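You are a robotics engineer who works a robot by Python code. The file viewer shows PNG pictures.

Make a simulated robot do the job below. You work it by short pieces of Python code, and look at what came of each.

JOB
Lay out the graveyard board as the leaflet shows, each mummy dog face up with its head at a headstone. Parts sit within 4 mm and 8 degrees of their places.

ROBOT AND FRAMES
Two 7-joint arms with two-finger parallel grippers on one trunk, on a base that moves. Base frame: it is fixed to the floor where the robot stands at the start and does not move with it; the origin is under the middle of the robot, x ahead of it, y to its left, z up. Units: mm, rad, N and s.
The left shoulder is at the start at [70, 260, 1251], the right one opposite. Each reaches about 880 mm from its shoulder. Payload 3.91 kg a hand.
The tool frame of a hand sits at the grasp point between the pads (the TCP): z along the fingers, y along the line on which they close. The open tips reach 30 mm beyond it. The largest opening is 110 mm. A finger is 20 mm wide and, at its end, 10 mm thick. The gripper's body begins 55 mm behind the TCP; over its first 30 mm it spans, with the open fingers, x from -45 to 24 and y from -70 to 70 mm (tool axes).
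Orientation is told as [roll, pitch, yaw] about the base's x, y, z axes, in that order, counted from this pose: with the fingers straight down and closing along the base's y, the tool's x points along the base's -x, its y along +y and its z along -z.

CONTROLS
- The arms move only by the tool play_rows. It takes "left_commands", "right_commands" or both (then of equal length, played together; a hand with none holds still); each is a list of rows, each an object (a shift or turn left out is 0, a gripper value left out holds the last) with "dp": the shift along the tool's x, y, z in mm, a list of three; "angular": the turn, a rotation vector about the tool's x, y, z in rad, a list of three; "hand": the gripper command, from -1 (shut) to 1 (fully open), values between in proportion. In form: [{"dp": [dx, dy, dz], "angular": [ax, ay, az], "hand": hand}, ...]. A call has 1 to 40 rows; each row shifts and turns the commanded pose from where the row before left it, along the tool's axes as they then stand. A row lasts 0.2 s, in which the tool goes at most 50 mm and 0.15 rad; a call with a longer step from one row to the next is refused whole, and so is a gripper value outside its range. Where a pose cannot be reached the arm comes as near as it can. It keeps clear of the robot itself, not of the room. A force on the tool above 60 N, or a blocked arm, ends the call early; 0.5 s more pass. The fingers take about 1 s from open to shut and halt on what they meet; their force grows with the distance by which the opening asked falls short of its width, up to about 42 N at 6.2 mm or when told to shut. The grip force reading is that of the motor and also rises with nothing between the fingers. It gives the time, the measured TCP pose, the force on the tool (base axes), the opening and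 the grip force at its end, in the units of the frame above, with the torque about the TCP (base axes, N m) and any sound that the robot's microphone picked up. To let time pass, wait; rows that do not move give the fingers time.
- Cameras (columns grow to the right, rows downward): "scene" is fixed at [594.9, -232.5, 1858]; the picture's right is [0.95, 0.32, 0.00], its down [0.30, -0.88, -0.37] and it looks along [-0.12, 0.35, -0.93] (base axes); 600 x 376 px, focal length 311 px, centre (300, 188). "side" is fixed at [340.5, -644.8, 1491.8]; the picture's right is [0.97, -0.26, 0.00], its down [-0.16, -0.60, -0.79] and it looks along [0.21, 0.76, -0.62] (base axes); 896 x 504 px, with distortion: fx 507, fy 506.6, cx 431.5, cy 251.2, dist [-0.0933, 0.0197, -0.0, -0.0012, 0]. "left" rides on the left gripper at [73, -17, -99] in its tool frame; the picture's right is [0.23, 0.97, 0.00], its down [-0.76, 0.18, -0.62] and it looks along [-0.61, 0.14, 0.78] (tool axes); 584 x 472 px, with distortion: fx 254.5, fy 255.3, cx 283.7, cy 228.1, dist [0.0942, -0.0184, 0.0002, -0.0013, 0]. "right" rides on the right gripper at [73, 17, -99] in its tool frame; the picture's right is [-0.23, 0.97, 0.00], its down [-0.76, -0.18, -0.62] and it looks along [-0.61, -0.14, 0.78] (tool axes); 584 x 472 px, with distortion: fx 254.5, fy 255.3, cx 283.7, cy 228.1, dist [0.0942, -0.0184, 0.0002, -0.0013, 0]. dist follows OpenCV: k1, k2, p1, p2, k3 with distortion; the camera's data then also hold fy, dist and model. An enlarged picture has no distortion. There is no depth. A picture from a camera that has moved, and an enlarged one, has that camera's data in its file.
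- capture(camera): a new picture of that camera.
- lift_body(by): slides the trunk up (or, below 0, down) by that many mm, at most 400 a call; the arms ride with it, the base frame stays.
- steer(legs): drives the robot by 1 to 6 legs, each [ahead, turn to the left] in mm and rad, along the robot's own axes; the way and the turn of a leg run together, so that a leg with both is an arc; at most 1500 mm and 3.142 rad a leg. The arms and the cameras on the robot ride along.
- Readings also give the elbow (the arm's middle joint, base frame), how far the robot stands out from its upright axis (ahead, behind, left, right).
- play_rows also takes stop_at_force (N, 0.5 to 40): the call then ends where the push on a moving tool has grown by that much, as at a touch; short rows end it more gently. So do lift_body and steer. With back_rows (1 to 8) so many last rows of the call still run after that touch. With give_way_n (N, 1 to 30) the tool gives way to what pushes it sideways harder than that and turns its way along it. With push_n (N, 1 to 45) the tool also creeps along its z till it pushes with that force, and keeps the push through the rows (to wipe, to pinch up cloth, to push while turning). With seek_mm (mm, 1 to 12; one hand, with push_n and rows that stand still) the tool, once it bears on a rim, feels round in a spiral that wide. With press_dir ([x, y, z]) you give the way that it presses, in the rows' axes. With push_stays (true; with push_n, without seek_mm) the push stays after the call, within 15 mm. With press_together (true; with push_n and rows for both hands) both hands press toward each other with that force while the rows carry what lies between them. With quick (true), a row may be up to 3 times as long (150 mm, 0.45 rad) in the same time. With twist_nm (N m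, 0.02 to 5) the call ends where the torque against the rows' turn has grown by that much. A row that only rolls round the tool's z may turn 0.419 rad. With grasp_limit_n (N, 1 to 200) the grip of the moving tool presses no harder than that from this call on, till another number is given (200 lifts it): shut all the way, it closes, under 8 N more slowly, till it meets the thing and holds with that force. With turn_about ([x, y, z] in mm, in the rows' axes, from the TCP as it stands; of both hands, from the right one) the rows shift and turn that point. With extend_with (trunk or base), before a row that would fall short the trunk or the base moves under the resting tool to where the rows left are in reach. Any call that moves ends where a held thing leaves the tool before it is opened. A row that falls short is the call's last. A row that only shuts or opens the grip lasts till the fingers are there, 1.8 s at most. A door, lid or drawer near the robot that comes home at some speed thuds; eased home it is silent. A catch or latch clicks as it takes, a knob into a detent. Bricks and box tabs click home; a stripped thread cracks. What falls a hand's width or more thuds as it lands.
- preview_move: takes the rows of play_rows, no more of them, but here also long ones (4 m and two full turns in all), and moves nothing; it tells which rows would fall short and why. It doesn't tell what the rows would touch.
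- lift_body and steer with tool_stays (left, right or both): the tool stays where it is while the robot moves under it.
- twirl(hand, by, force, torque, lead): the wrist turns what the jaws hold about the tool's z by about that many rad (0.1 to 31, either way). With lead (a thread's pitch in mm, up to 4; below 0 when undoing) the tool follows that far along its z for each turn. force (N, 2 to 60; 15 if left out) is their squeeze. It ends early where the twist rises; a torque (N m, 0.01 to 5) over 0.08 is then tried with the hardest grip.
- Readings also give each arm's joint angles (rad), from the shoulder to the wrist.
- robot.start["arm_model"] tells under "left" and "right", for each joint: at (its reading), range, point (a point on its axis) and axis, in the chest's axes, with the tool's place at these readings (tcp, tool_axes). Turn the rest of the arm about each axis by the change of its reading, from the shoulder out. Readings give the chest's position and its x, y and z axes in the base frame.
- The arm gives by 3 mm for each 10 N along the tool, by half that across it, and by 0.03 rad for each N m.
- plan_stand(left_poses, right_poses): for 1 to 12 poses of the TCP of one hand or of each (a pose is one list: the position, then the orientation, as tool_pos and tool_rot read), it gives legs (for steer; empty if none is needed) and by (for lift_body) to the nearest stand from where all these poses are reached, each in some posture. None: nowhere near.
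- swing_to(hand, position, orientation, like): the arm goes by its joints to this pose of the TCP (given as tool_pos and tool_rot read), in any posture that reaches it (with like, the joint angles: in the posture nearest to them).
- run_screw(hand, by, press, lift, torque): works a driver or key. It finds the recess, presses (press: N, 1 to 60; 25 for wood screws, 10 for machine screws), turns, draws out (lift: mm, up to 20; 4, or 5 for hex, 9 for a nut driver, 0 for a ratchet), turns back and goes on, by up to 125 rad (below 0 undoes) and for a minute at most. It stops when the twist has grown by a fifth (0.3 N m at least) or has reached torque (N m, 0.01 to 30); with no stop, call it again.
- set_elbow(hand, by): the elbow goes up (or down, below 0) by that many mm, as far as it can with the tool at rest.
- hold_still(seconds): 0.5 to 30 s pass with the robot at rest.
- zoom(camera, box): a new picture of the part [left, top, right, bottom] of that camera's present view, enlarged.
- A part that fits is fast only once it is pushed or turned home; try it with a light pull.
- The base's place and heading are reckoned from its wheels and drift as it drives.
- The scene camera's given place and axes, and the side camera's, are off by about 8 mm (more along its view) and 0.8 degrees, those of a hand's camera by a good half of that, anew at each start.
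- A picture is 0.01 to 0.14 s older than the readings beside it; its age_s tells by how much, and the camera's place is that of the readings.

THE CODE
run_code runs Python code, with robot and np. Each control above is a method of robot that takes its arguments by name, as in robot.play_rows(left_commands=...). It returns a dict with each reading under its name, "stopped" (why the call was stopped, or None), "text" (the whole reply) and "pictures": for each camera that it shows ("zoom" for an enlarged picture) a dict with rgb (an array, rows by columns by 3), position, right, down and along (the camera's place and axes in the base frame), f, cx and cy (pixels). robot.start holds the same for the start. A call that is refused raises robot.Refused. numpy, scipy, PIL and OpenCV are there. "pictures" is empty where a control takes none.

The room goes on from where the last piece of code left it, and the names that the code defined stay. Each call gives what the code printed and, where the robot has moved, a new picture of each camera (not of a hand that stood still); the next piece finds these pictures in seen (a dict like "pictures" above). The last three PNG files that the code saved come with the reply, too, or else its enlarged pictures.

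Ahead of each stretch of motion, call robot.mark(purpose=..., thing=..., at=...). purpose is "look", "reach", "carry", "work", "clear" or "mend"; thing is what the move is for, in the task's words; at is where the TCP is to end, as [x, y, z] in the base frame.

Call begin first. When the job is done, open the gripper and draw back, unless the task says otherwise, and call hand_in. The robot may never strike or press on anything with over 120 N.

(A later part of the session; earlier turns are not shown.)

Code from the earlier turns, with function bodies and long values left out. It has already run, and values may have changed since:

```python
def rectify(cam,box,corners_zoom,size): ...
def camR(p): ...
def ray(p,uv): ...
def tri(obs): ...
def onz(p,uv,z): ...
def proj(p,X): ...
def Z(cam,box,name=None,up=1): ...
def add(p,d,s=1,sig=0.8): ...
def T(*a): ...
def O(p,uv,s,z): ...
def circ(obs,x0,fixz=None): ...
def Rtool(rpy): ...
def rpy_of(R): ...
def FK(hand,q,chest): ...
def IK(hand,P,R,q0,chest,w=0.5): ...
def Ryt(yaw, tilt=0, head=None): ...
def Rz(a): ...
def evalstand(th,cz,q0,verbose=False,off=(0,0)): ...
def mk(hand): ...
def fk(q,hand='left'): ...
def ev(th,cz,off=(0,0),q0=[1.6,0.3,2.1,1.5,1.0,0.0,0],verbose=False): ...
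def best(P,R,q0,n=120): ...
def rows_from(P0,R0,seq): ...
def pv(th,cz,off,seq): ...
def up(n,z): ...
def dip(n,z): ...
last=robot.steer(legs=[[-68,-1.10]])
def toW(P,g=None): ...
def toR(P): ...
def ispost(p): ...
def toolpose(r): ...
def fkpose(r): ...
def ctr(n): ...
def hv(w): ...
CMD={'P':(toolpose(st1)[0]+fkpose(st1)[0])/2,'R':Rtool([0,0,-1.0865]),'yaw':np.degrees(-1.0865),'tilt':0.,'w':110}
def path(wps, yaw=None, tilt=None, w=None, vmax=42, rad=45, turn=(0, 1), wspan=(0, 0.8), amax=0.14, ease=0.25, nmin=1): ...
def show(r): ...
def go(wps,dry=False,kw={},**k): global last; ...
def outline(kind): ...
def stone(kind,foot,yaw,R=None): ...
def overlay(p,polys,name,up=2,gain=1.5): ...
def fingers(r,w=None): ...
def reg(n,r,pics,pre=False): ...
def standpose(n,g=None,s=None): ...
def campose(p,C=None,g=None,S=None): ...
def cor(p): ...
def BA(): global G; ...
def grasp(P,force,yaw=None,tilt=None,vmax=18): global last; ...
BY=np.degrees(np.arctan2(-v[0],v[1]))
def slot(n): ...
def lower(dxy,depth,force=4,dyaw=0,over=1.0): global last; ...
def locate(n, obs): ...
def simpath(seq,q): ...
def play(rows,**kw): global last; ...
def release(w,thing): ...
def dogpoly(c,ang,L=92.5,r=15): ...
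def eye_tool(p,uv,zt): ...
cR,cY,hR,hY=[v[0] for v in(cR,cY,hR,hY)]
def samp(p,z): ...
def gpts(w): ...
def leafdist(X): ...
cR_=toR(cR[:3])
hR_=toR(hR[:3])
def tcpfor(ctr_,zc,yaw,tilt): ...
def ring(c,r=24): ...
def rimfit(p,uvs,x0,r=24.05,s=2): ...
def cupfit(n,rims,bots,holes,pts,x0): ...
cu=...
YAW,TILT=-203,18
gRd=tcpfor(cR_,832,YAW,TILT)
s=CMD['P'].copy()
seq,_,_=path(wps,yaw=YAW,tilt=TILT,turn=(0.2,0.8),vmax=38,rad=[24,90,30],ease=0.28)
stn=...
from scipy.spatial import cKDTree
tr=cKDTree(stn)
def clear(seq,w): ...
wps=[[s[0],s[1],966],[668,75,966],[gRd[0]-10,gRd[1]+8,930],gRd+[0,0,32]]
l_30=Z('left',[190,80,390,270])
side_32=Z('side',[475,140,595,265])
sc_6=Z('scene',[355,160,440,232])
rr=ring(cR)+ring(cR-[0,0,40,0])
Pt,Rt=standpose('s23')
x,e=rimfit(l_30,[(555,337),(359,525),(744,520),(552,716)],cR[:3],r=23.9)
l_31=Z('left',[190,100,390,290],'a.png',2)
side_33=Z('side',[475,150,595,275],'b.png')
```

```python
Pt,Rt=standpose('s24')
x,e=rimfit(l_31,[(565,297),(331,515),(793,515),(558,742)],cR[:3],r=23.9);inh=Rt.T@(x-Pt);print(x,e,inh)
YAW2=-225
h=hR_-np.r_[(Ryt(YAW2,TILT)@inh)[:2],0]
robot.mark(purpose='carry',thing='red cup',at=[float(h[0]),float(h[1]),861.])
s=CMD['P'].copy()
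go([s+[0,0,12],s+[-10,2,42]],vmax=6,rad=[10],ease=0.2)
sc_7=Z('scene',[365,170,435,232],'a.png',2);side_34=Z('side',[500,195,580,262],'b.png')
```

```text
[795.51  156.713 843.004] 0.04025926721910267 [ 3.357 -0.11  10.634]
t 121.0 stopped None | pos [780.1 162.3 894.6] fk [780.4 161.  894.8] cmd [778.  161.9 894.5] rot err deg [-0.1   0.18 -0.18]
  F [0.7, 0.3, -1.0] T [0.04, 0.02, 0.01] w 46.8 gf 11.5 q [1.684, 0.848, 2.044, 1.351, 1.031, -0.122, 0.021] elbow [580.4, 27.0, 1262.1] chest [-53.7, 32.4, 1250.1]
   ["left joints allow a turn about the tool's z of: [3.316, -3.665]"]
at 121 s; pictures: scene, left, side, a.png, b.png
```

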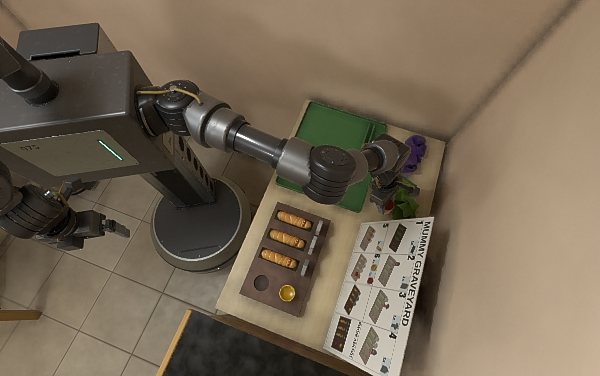

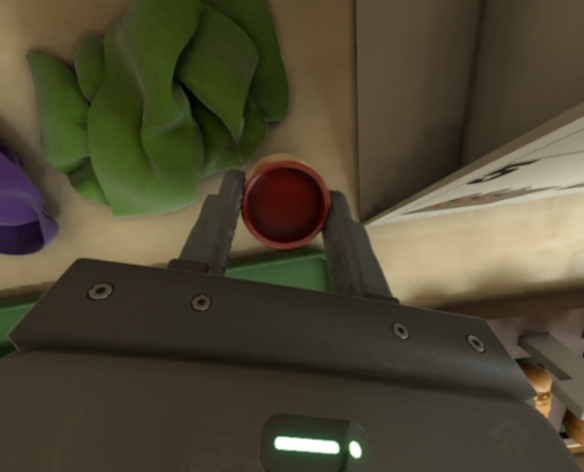

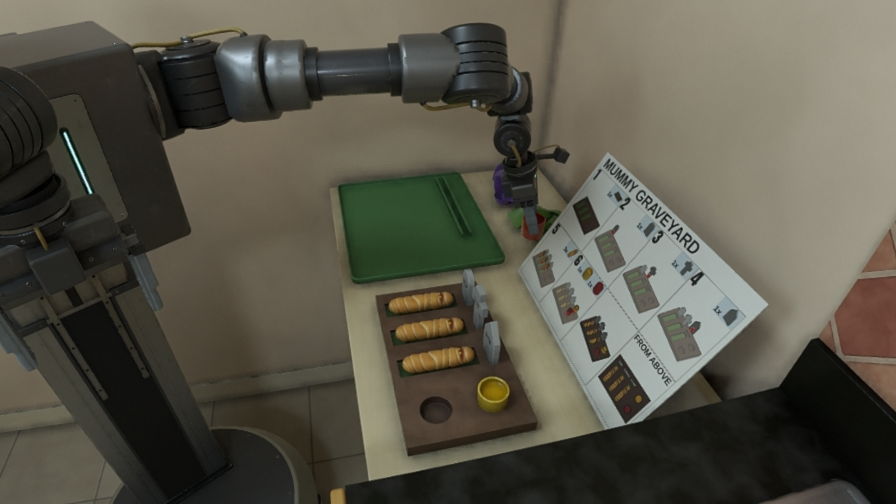

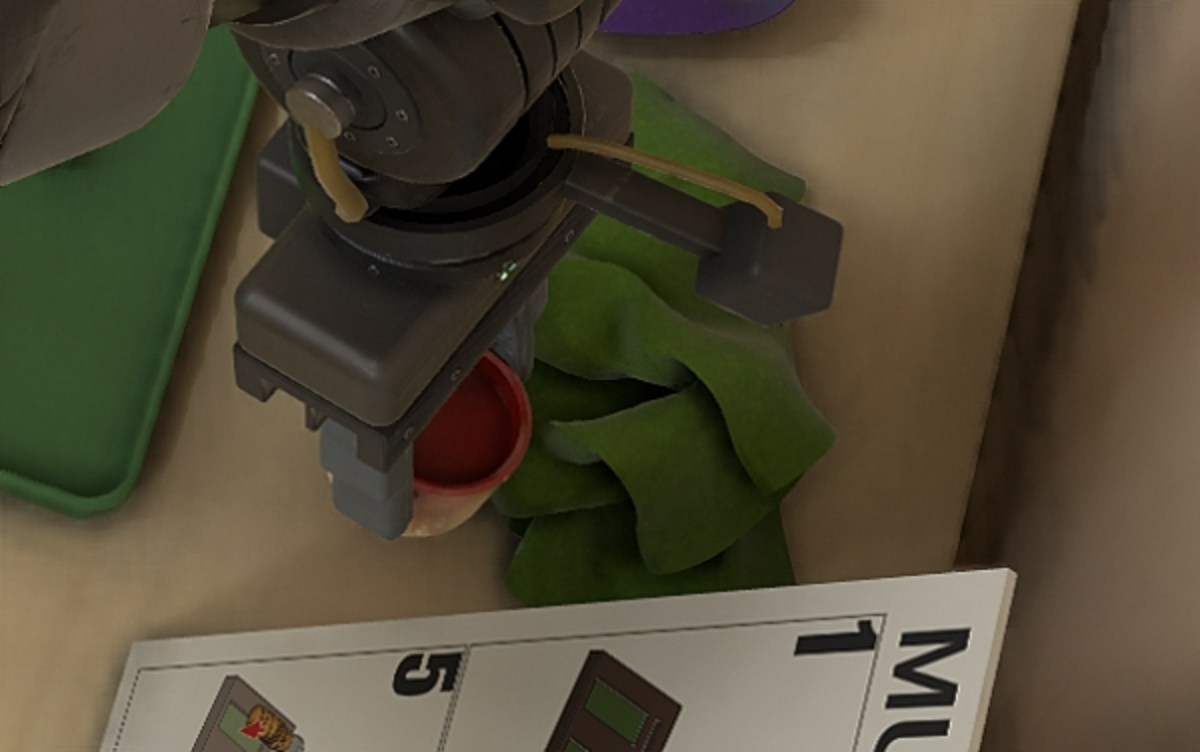

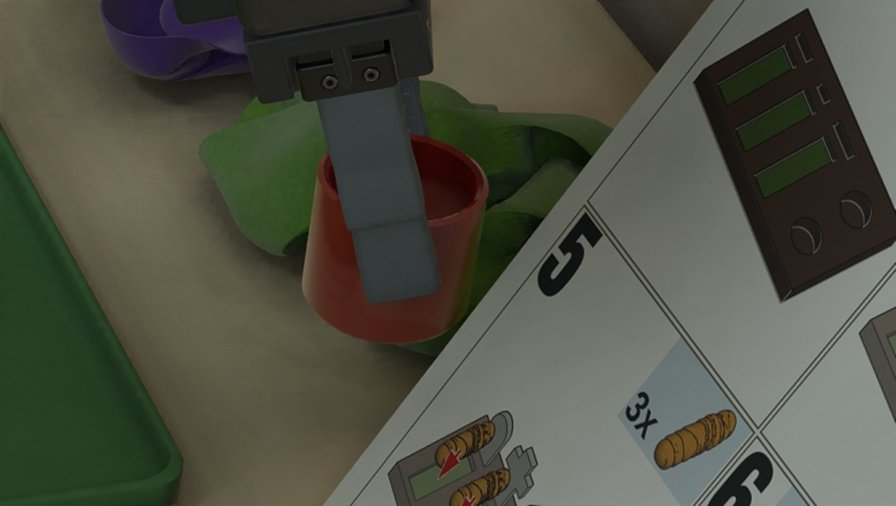

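```python
wps=[[740,166,914],[520,135,916],[h[0]-3,h[1],912],[h[0]-3,h[1],884]]
kw=dict(yaw=YAW2,turn=(0.2,0.85),vmax=28,rad=[30,90,18],ease=0.22)
seq,_,_=path(wps,**kw)
print(min(leafdist(gpts(48)@R_.T+P) for P,R_,_ in seq),min(tr.query(gpts(48)@R_.T+P)[0].min() for P,R_,_ in seq))
ext=seq+[(seq[-1][0]-[0,0,25],seq[-1][1],None),(seq[-1][0]+[0,0,80],seq[-1][1],None)]
t=robot.preview_move(left_commands=rows_from(CMD['P'],CMD['R'],ext))['text'];print(len(ext),t);assert 'every row' in t
go(wps,**kw)
l_32=Z('left',[190,100,390,290],'a.png',2);side_35=Z('side',[385,340,490,440],'b.png',2);l_33=Z('left',[60,0,520,300],'c.png',2);reg('s25',last,[l_32,l_33,side_35])
```

```text
27.80673368312936 53.21612729123458
30 every row is in reach
t 127.1 stopped None | pos [ 462.4 -202.2  882.7] fk [ 462.7 -203.6  883.3] cmd [ 460.5 -200.6  884. ] rot err deg [-0.08 -0.15  0.01]
  F [-0.5, -0.1, -1.5] T [0.0, -0.05, 0.0] w 46.8 gf 11.4 q [1.707, -0.391, 2.276, 2.166, 0.864, -0.546, 0.25] elbow [264.4, -282.7, 1278.3] chest [-54.1, 32.2, 1249.5]
   ["left joints allow a turn about the tool's z of: [3.142, -2.793]"]
s25 [[462.4, -202.2, 882.7], [462.7, -203.6, 883.3], [460.3, -202.4, 882.9]]
at 127 s; pictures: scene, left, side, a.png, b.png, c.png
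```

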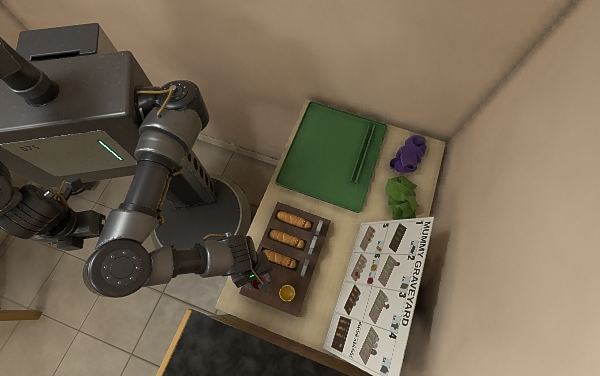

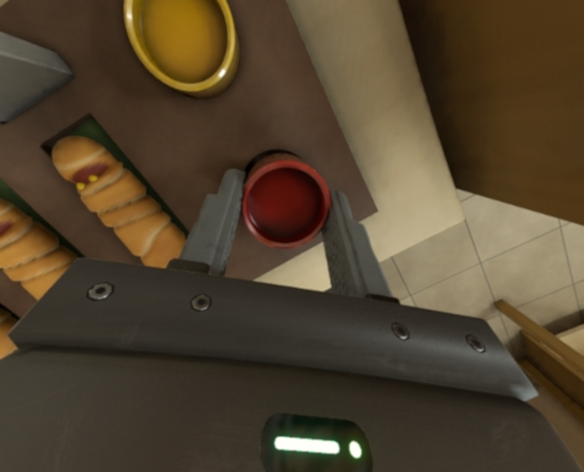

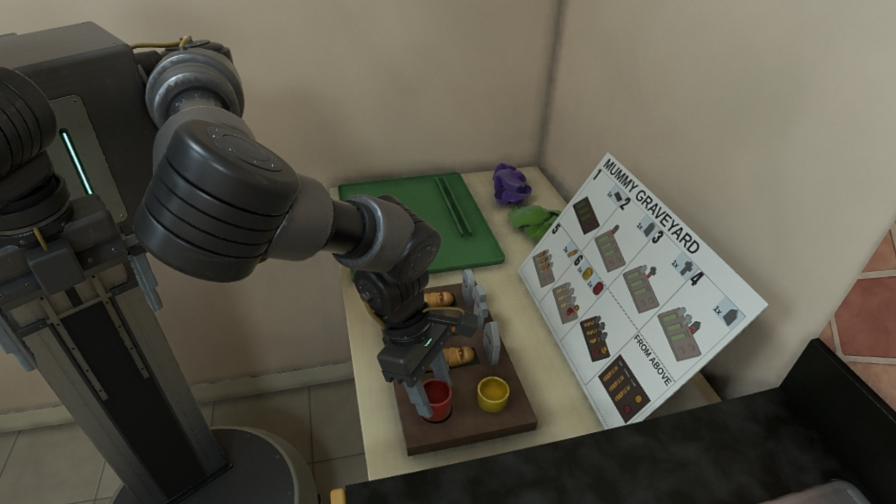

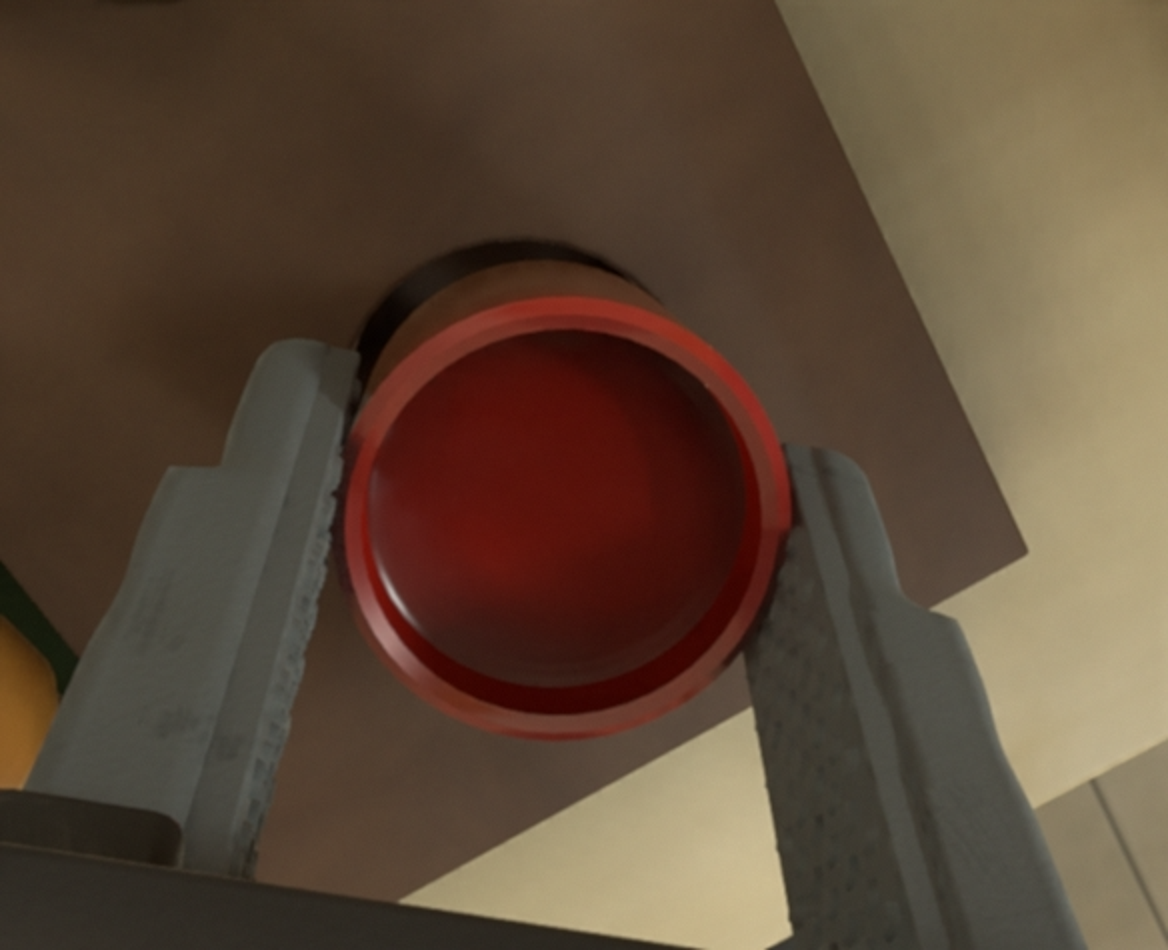

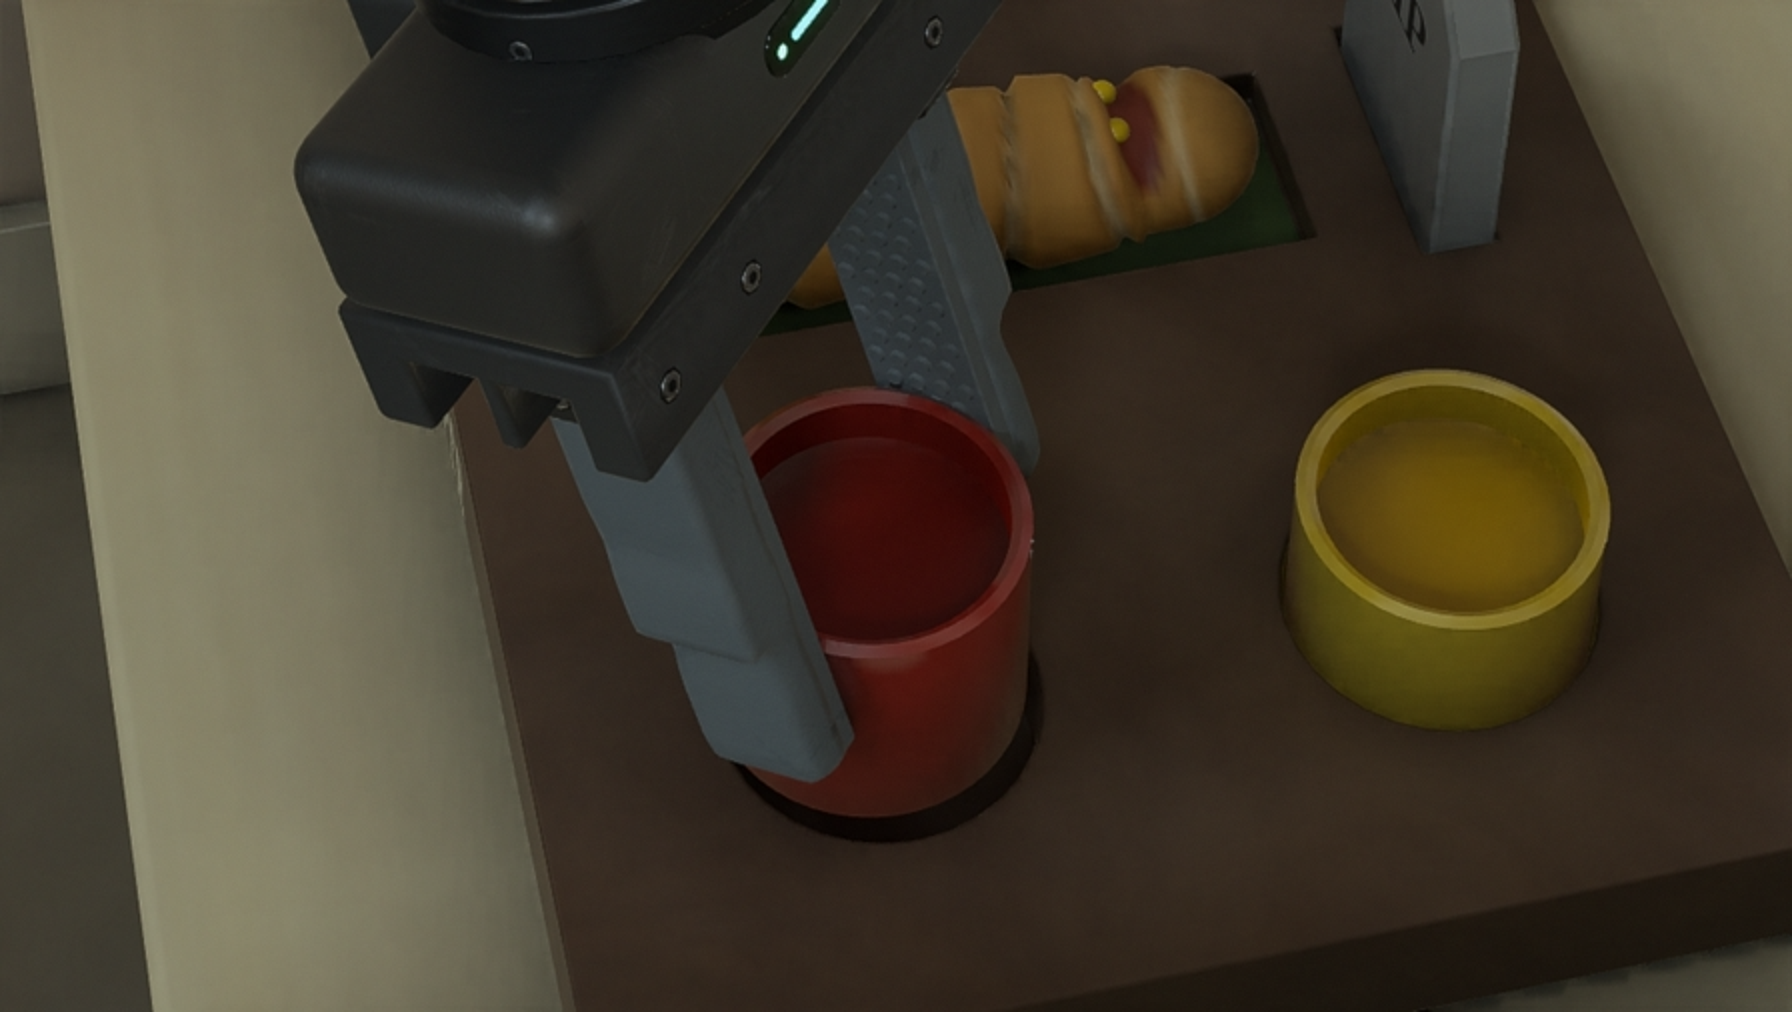

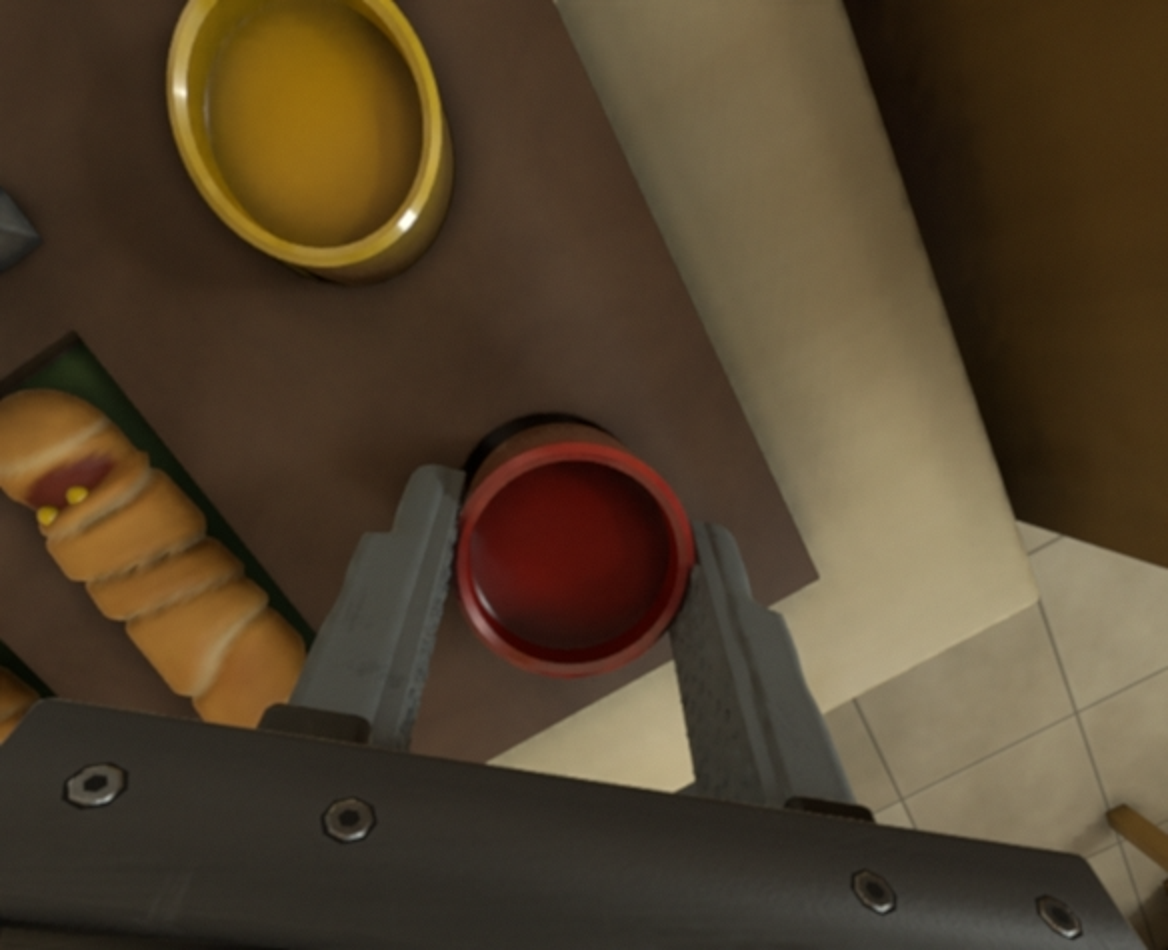

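```python
Pt,Rt=locate('s25',[(side_35,{'h1':(671,385),'h2':(751,277),'h3':(934,32)},2),(l_33,{'Bg3c':(76,330),'Bd':(819,578)},2)]);print('by screws',Pt+Rt@inh)
cu=cupfit('s25',[(l_32,[(565,296),(331,515),(793,515),(558,741)]),(side_35,[(870,387),(1034,525),(885,657),(760,424),(990,620),(990,430)])],
 [(l_32,[(545,260),(420,305),(640,288)]),(side_35,[(885,817),(975,783),(800,802)])],
 [(l_32,[(525,239),(400,283),(360,335),(610,264)],hR)],[(l_32,'Bd',(1028,552)),(l_33,'Bg3c',(76,330))],Pt+Rt@inh)
print('offset',hR[:2]-cu[:2],'bottom',cu[2]-cu[3],'by grasp',standpose('s25')[0]+standpose('s25')[1]@inh)
overlay(side_35,ring(cu,cu[4])+ring(cu[:3]-[0,0,cu[3]],cu[4])+ring(hR,25.1)+ring(np.r_[hY[:2],849.3],23.9),'a.png')
```

```text
off [-0.393  0.343 -0.217] res 0.7141361730653273
by screws [ 466.404 -207.676  873.711]
cup [ 466.361 -207.563  872.353   38.942   24.037] off [-0.299  0.482 -0.355] res 0.2616661439618042
offset [2.139 1.663] bottom 833.4108803693272 by grasp [ 466.497 -207.54   873.575]
at 127 s; pictures: a.png
```

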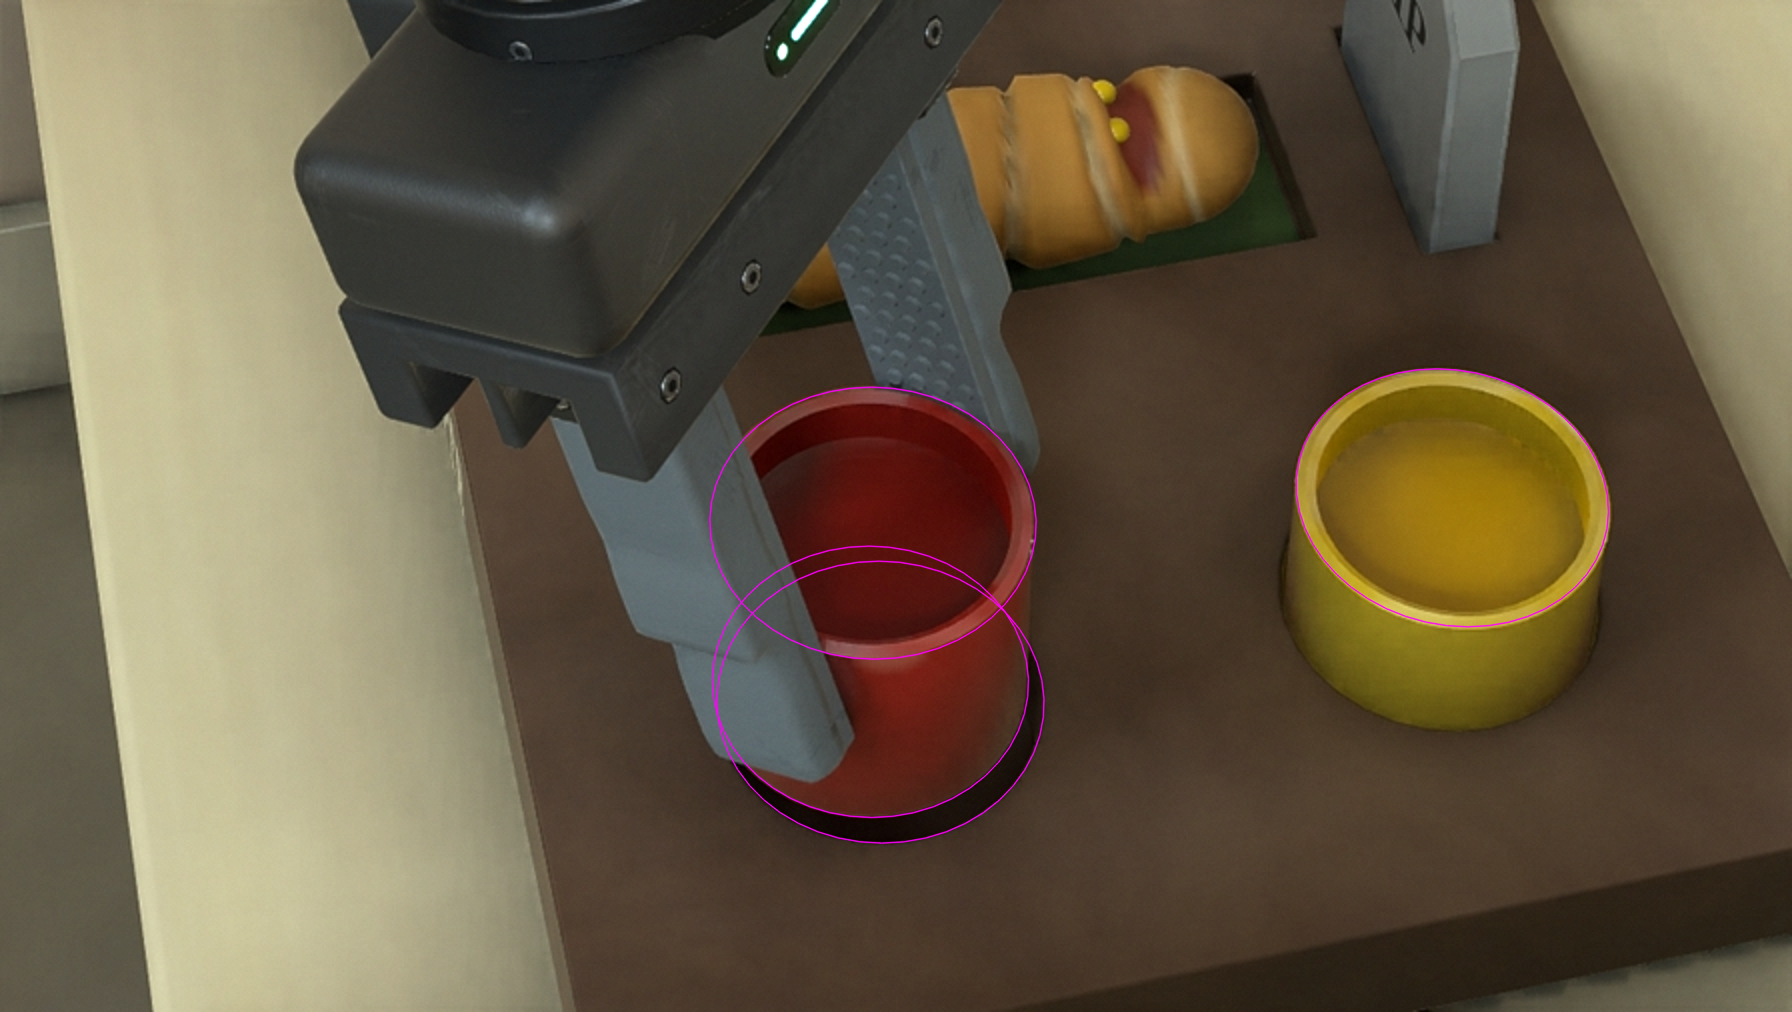

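```python
CMD['P']=toR(standpose('s25')[0])
lower(hR[:2]-cu[:2],23.0,force=3,over=1.0)
side_36=Z('side',[385,340,490,440]);overlay(side_36,ring(np.r_[hR[:2],849.3],23.9)+ring(np.r_[hY[:2],849.3],23.9),'a.png')
```

```text
t 129.5 stopped stopped in row 9 (left hand): the force on the tool changed by as much as was asked; the commanded pose now lies on the row's line, as far along as the tool got | pos [ 464.1 -200.9  861.4] fk [ 465.4 -201.1  861.3] cmd [ 463.6 -200.6  858.6] rot err deg [-0.08 -0.15  0.01]
  F [0.4, 0.0, -1.3] T [0.05, -0.05, 0.03] w 46.8 gf 11.2 q [1.649, -0.38, 2.281, 2.124, 0.843, -0.578, 0.283] elbow [266.8, -281.9, 1257.3] chest [-54.0, 32.1, 1249.4]
   ["left joints allow a turn about the tool's z of: [3.142, -2.793]", "stopped in row 9 (left hand): the force on the tool changed by as much as was asked; the commanded pose now lies on the row's line, as far along as the tool got"]
at 129 s; pictures: scene, left, side, a.png
```

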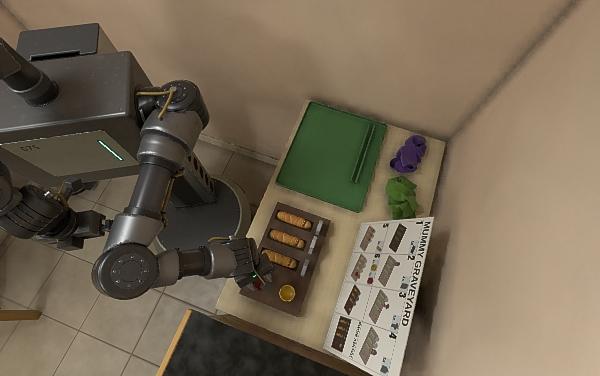

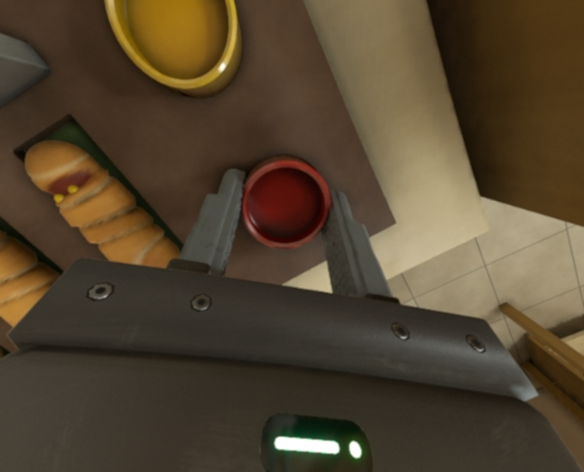

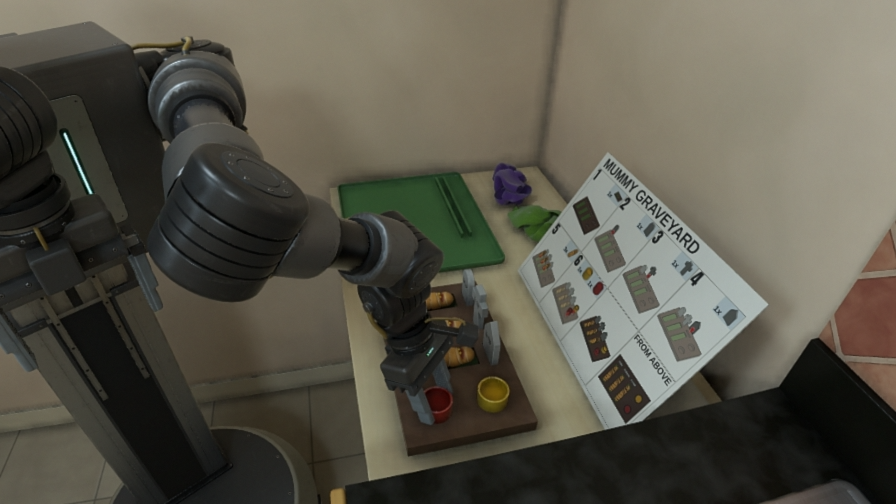

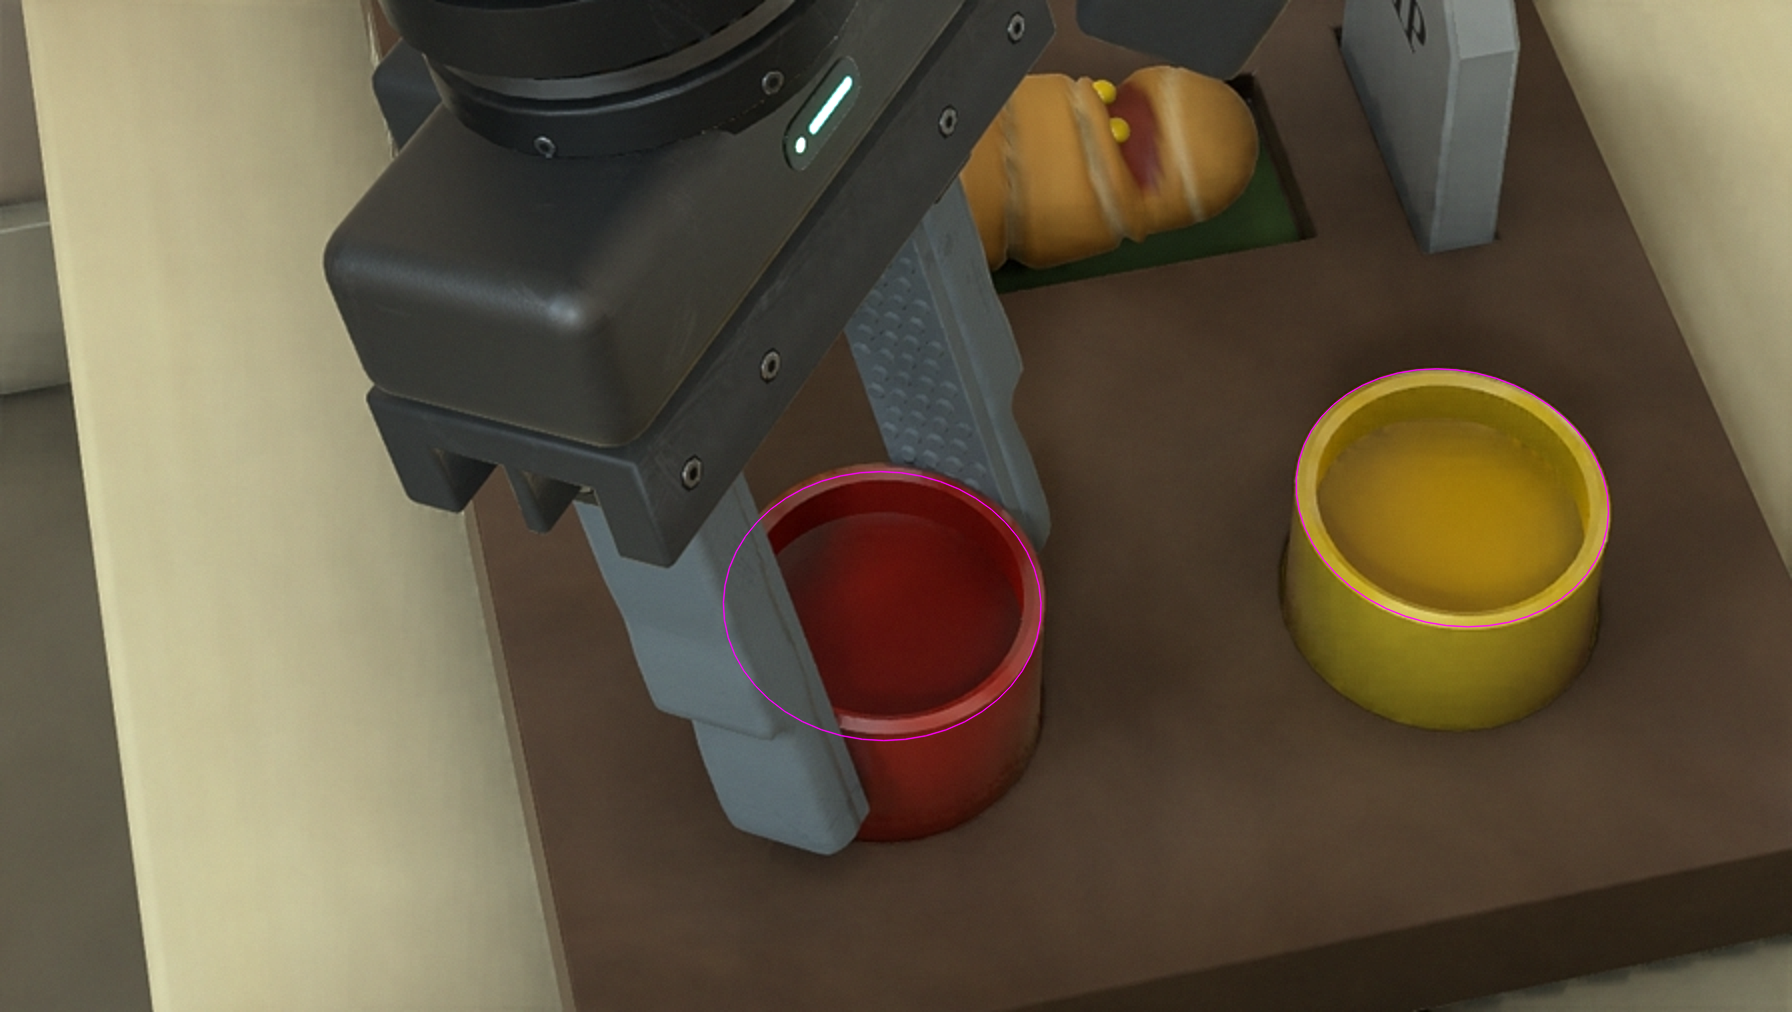

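```python
s=CMD['P'].copy();end=[600,260,1030]
wps=[[s[0],s[1],945],[530,-20,1000],end];kw=dict(tilt=0,w=110,wspan=(0.3,1),turn=(0.2,0.9),vmax=36,rad=[30,80],ease=0.28)
go(wps,dry=True,**kw)
robot.mark(purpose='clear',thing='red cup',at=end)
play([{'hand':hv(64)}]);print(last['left_grip_width'],last['stopped'])
go(wps,**kw)
model=sum([dogpoly(ctr('Bg%d'%i)+[0,0,5],BY) for i in(1,2,3)],[])+ring(np.r_[hR[:2],849.3],23.9)+ring(np.r_[hY[:2],849.3],23.9)+slot('B')
sm=sum([stone(k,ctr(n)-[0,0,16],BY) for k,n in(('round','Bs1'),('cross','Bs2'),('pt','Bs3'))],[])
f1=Z('scene',[232,198,338,320]);f2=Z('side',[370,262,545,455]);f3=Z('scene',[275,95,445,235],'c.png',2)
overlay(f1,model+sm,'a.png');overlay(f2,model[3:]+sm,'b.png')
```

```text
22 rows; every row is in reach
64.2 None
t 134.8 stopped None | pos [ 599.1  260.4 1032.4] fk [ 599.9  260.2 1031.1] cmd [ 600.  260. 1030.] rot err deg [-0.28  0.04 -0.07]
  F [0.4, 0.2, 0.1] T [-0.01, 0.01, 0.01] w 109.6 gf 0.0 q [2.227, 0.773, 1.492, 1.965, 1.026, 0.267, -0.962] elbow [552.1, 52.6, 1403.1] chest [-54.1, 32.3, 1250.2]
   ["left joints allow a turn about the tool's z of: [2.094, -4.014]"]
at 135 s; pictures: scene, left, side, c.png, a.png, b.png
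```

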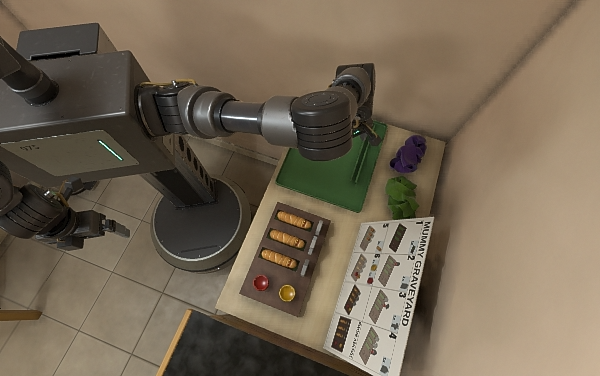

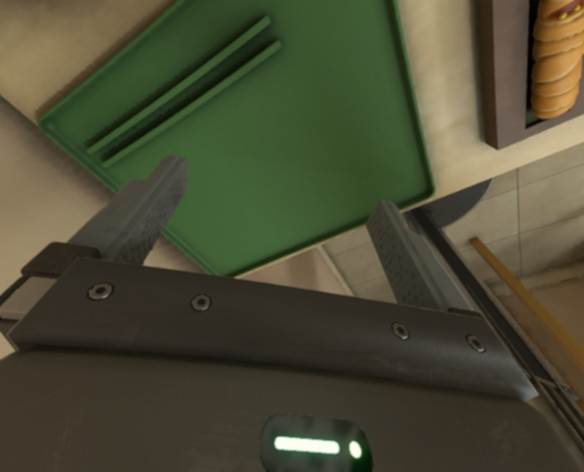

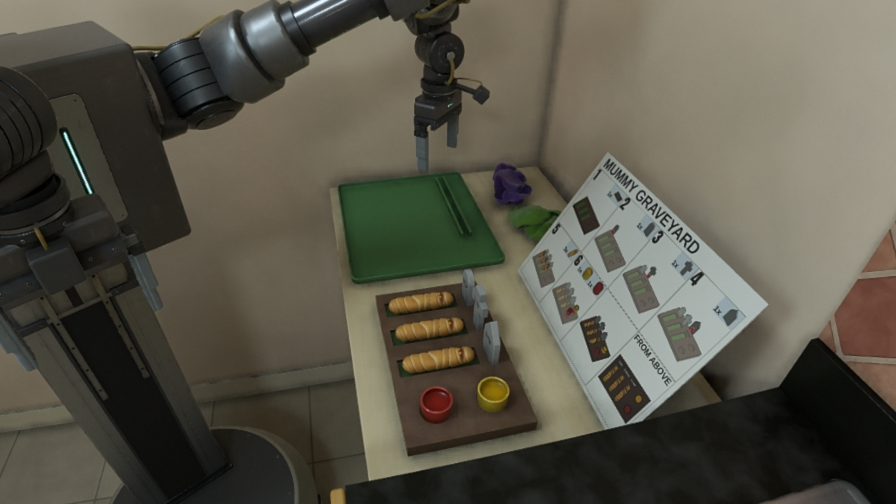

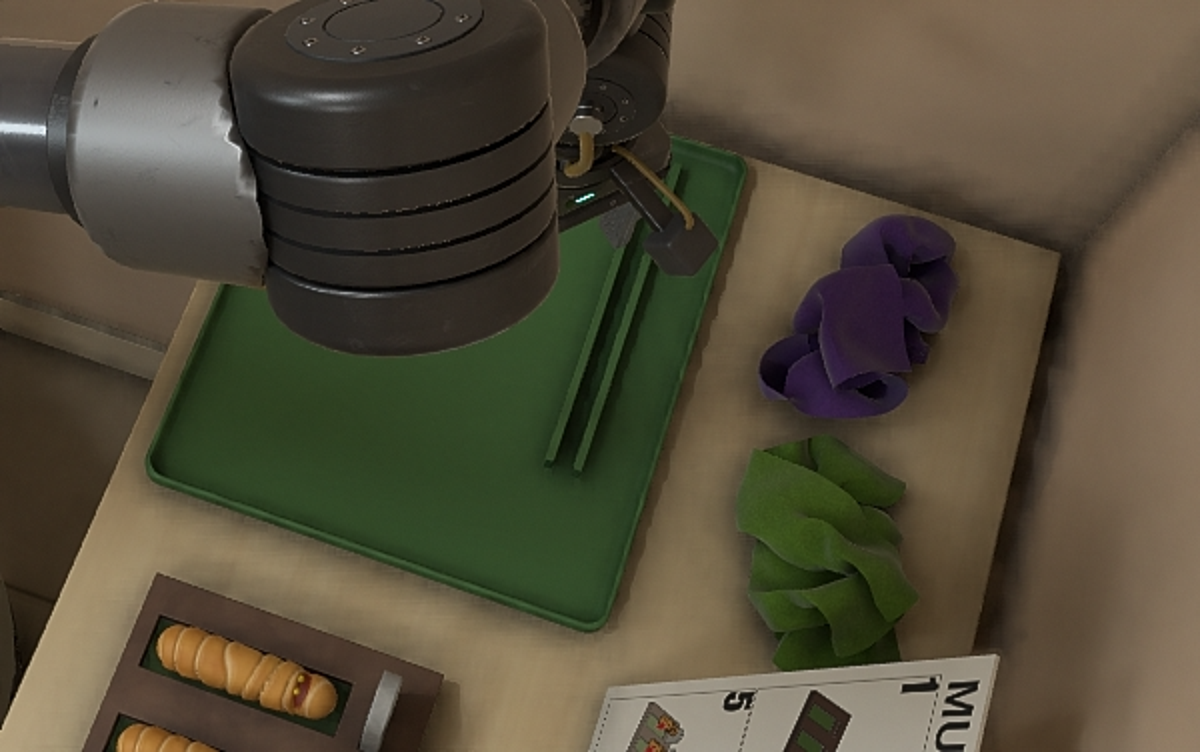

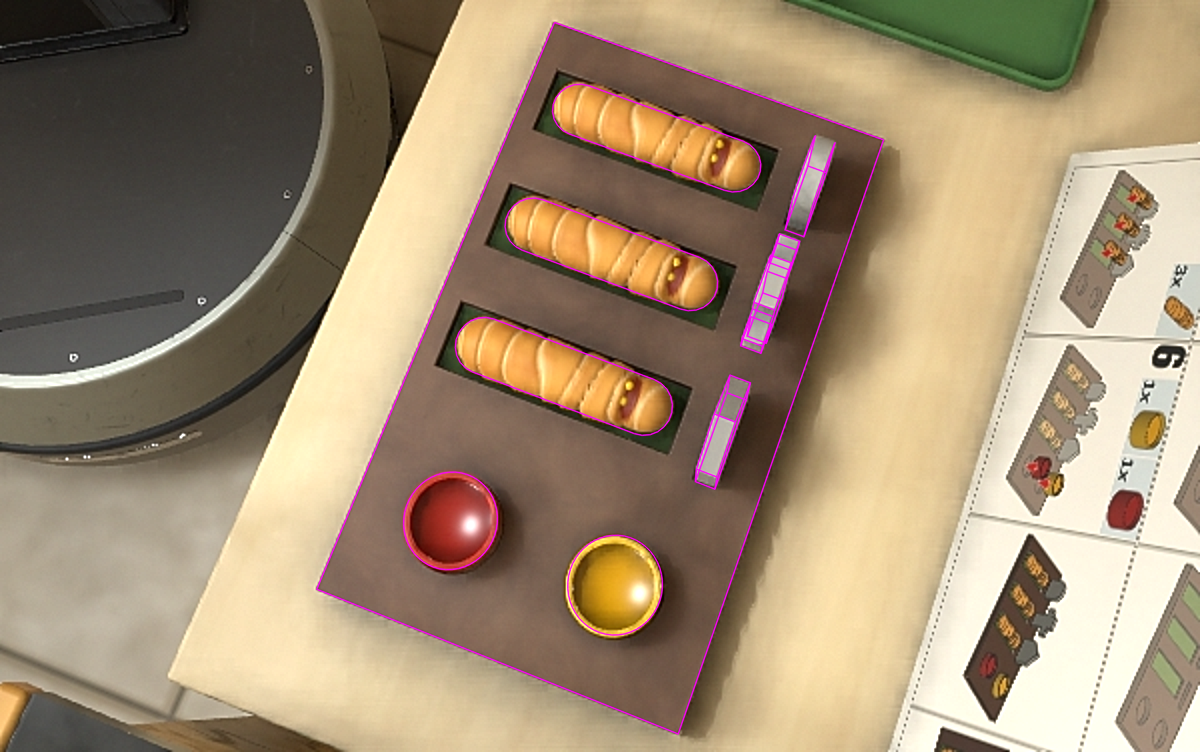

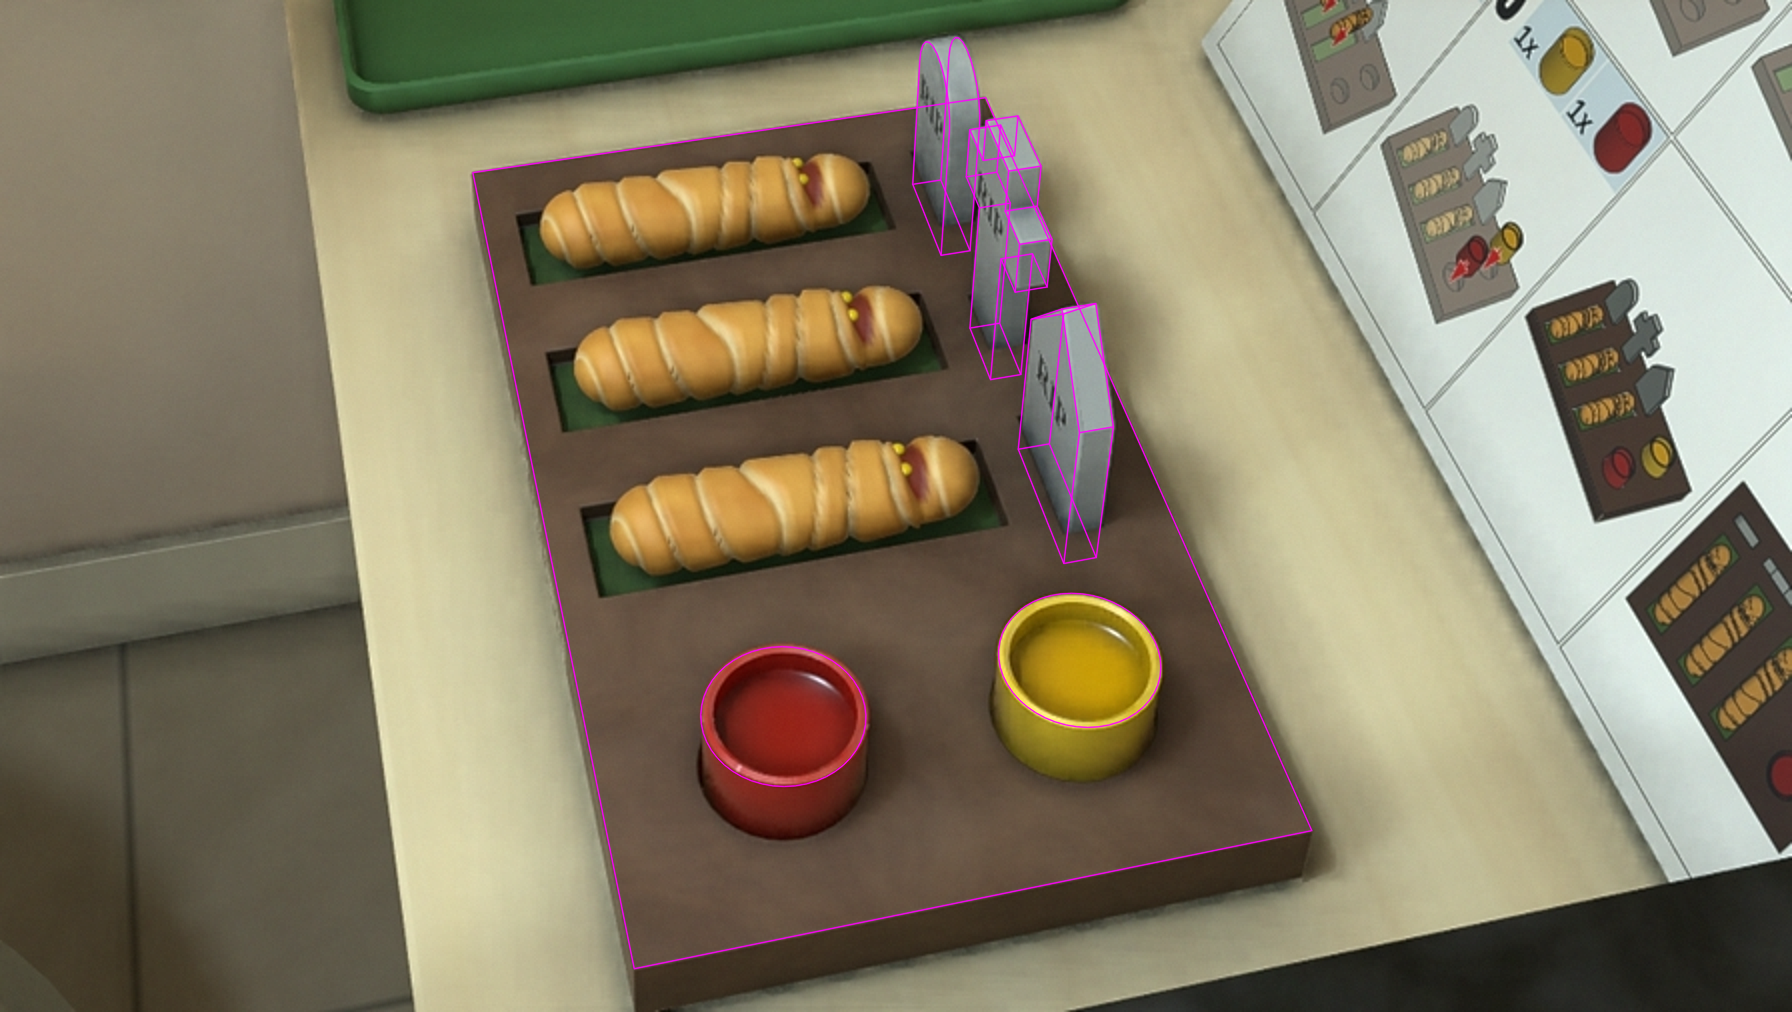

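Request:
hand_in()

```text
Handed in.
```

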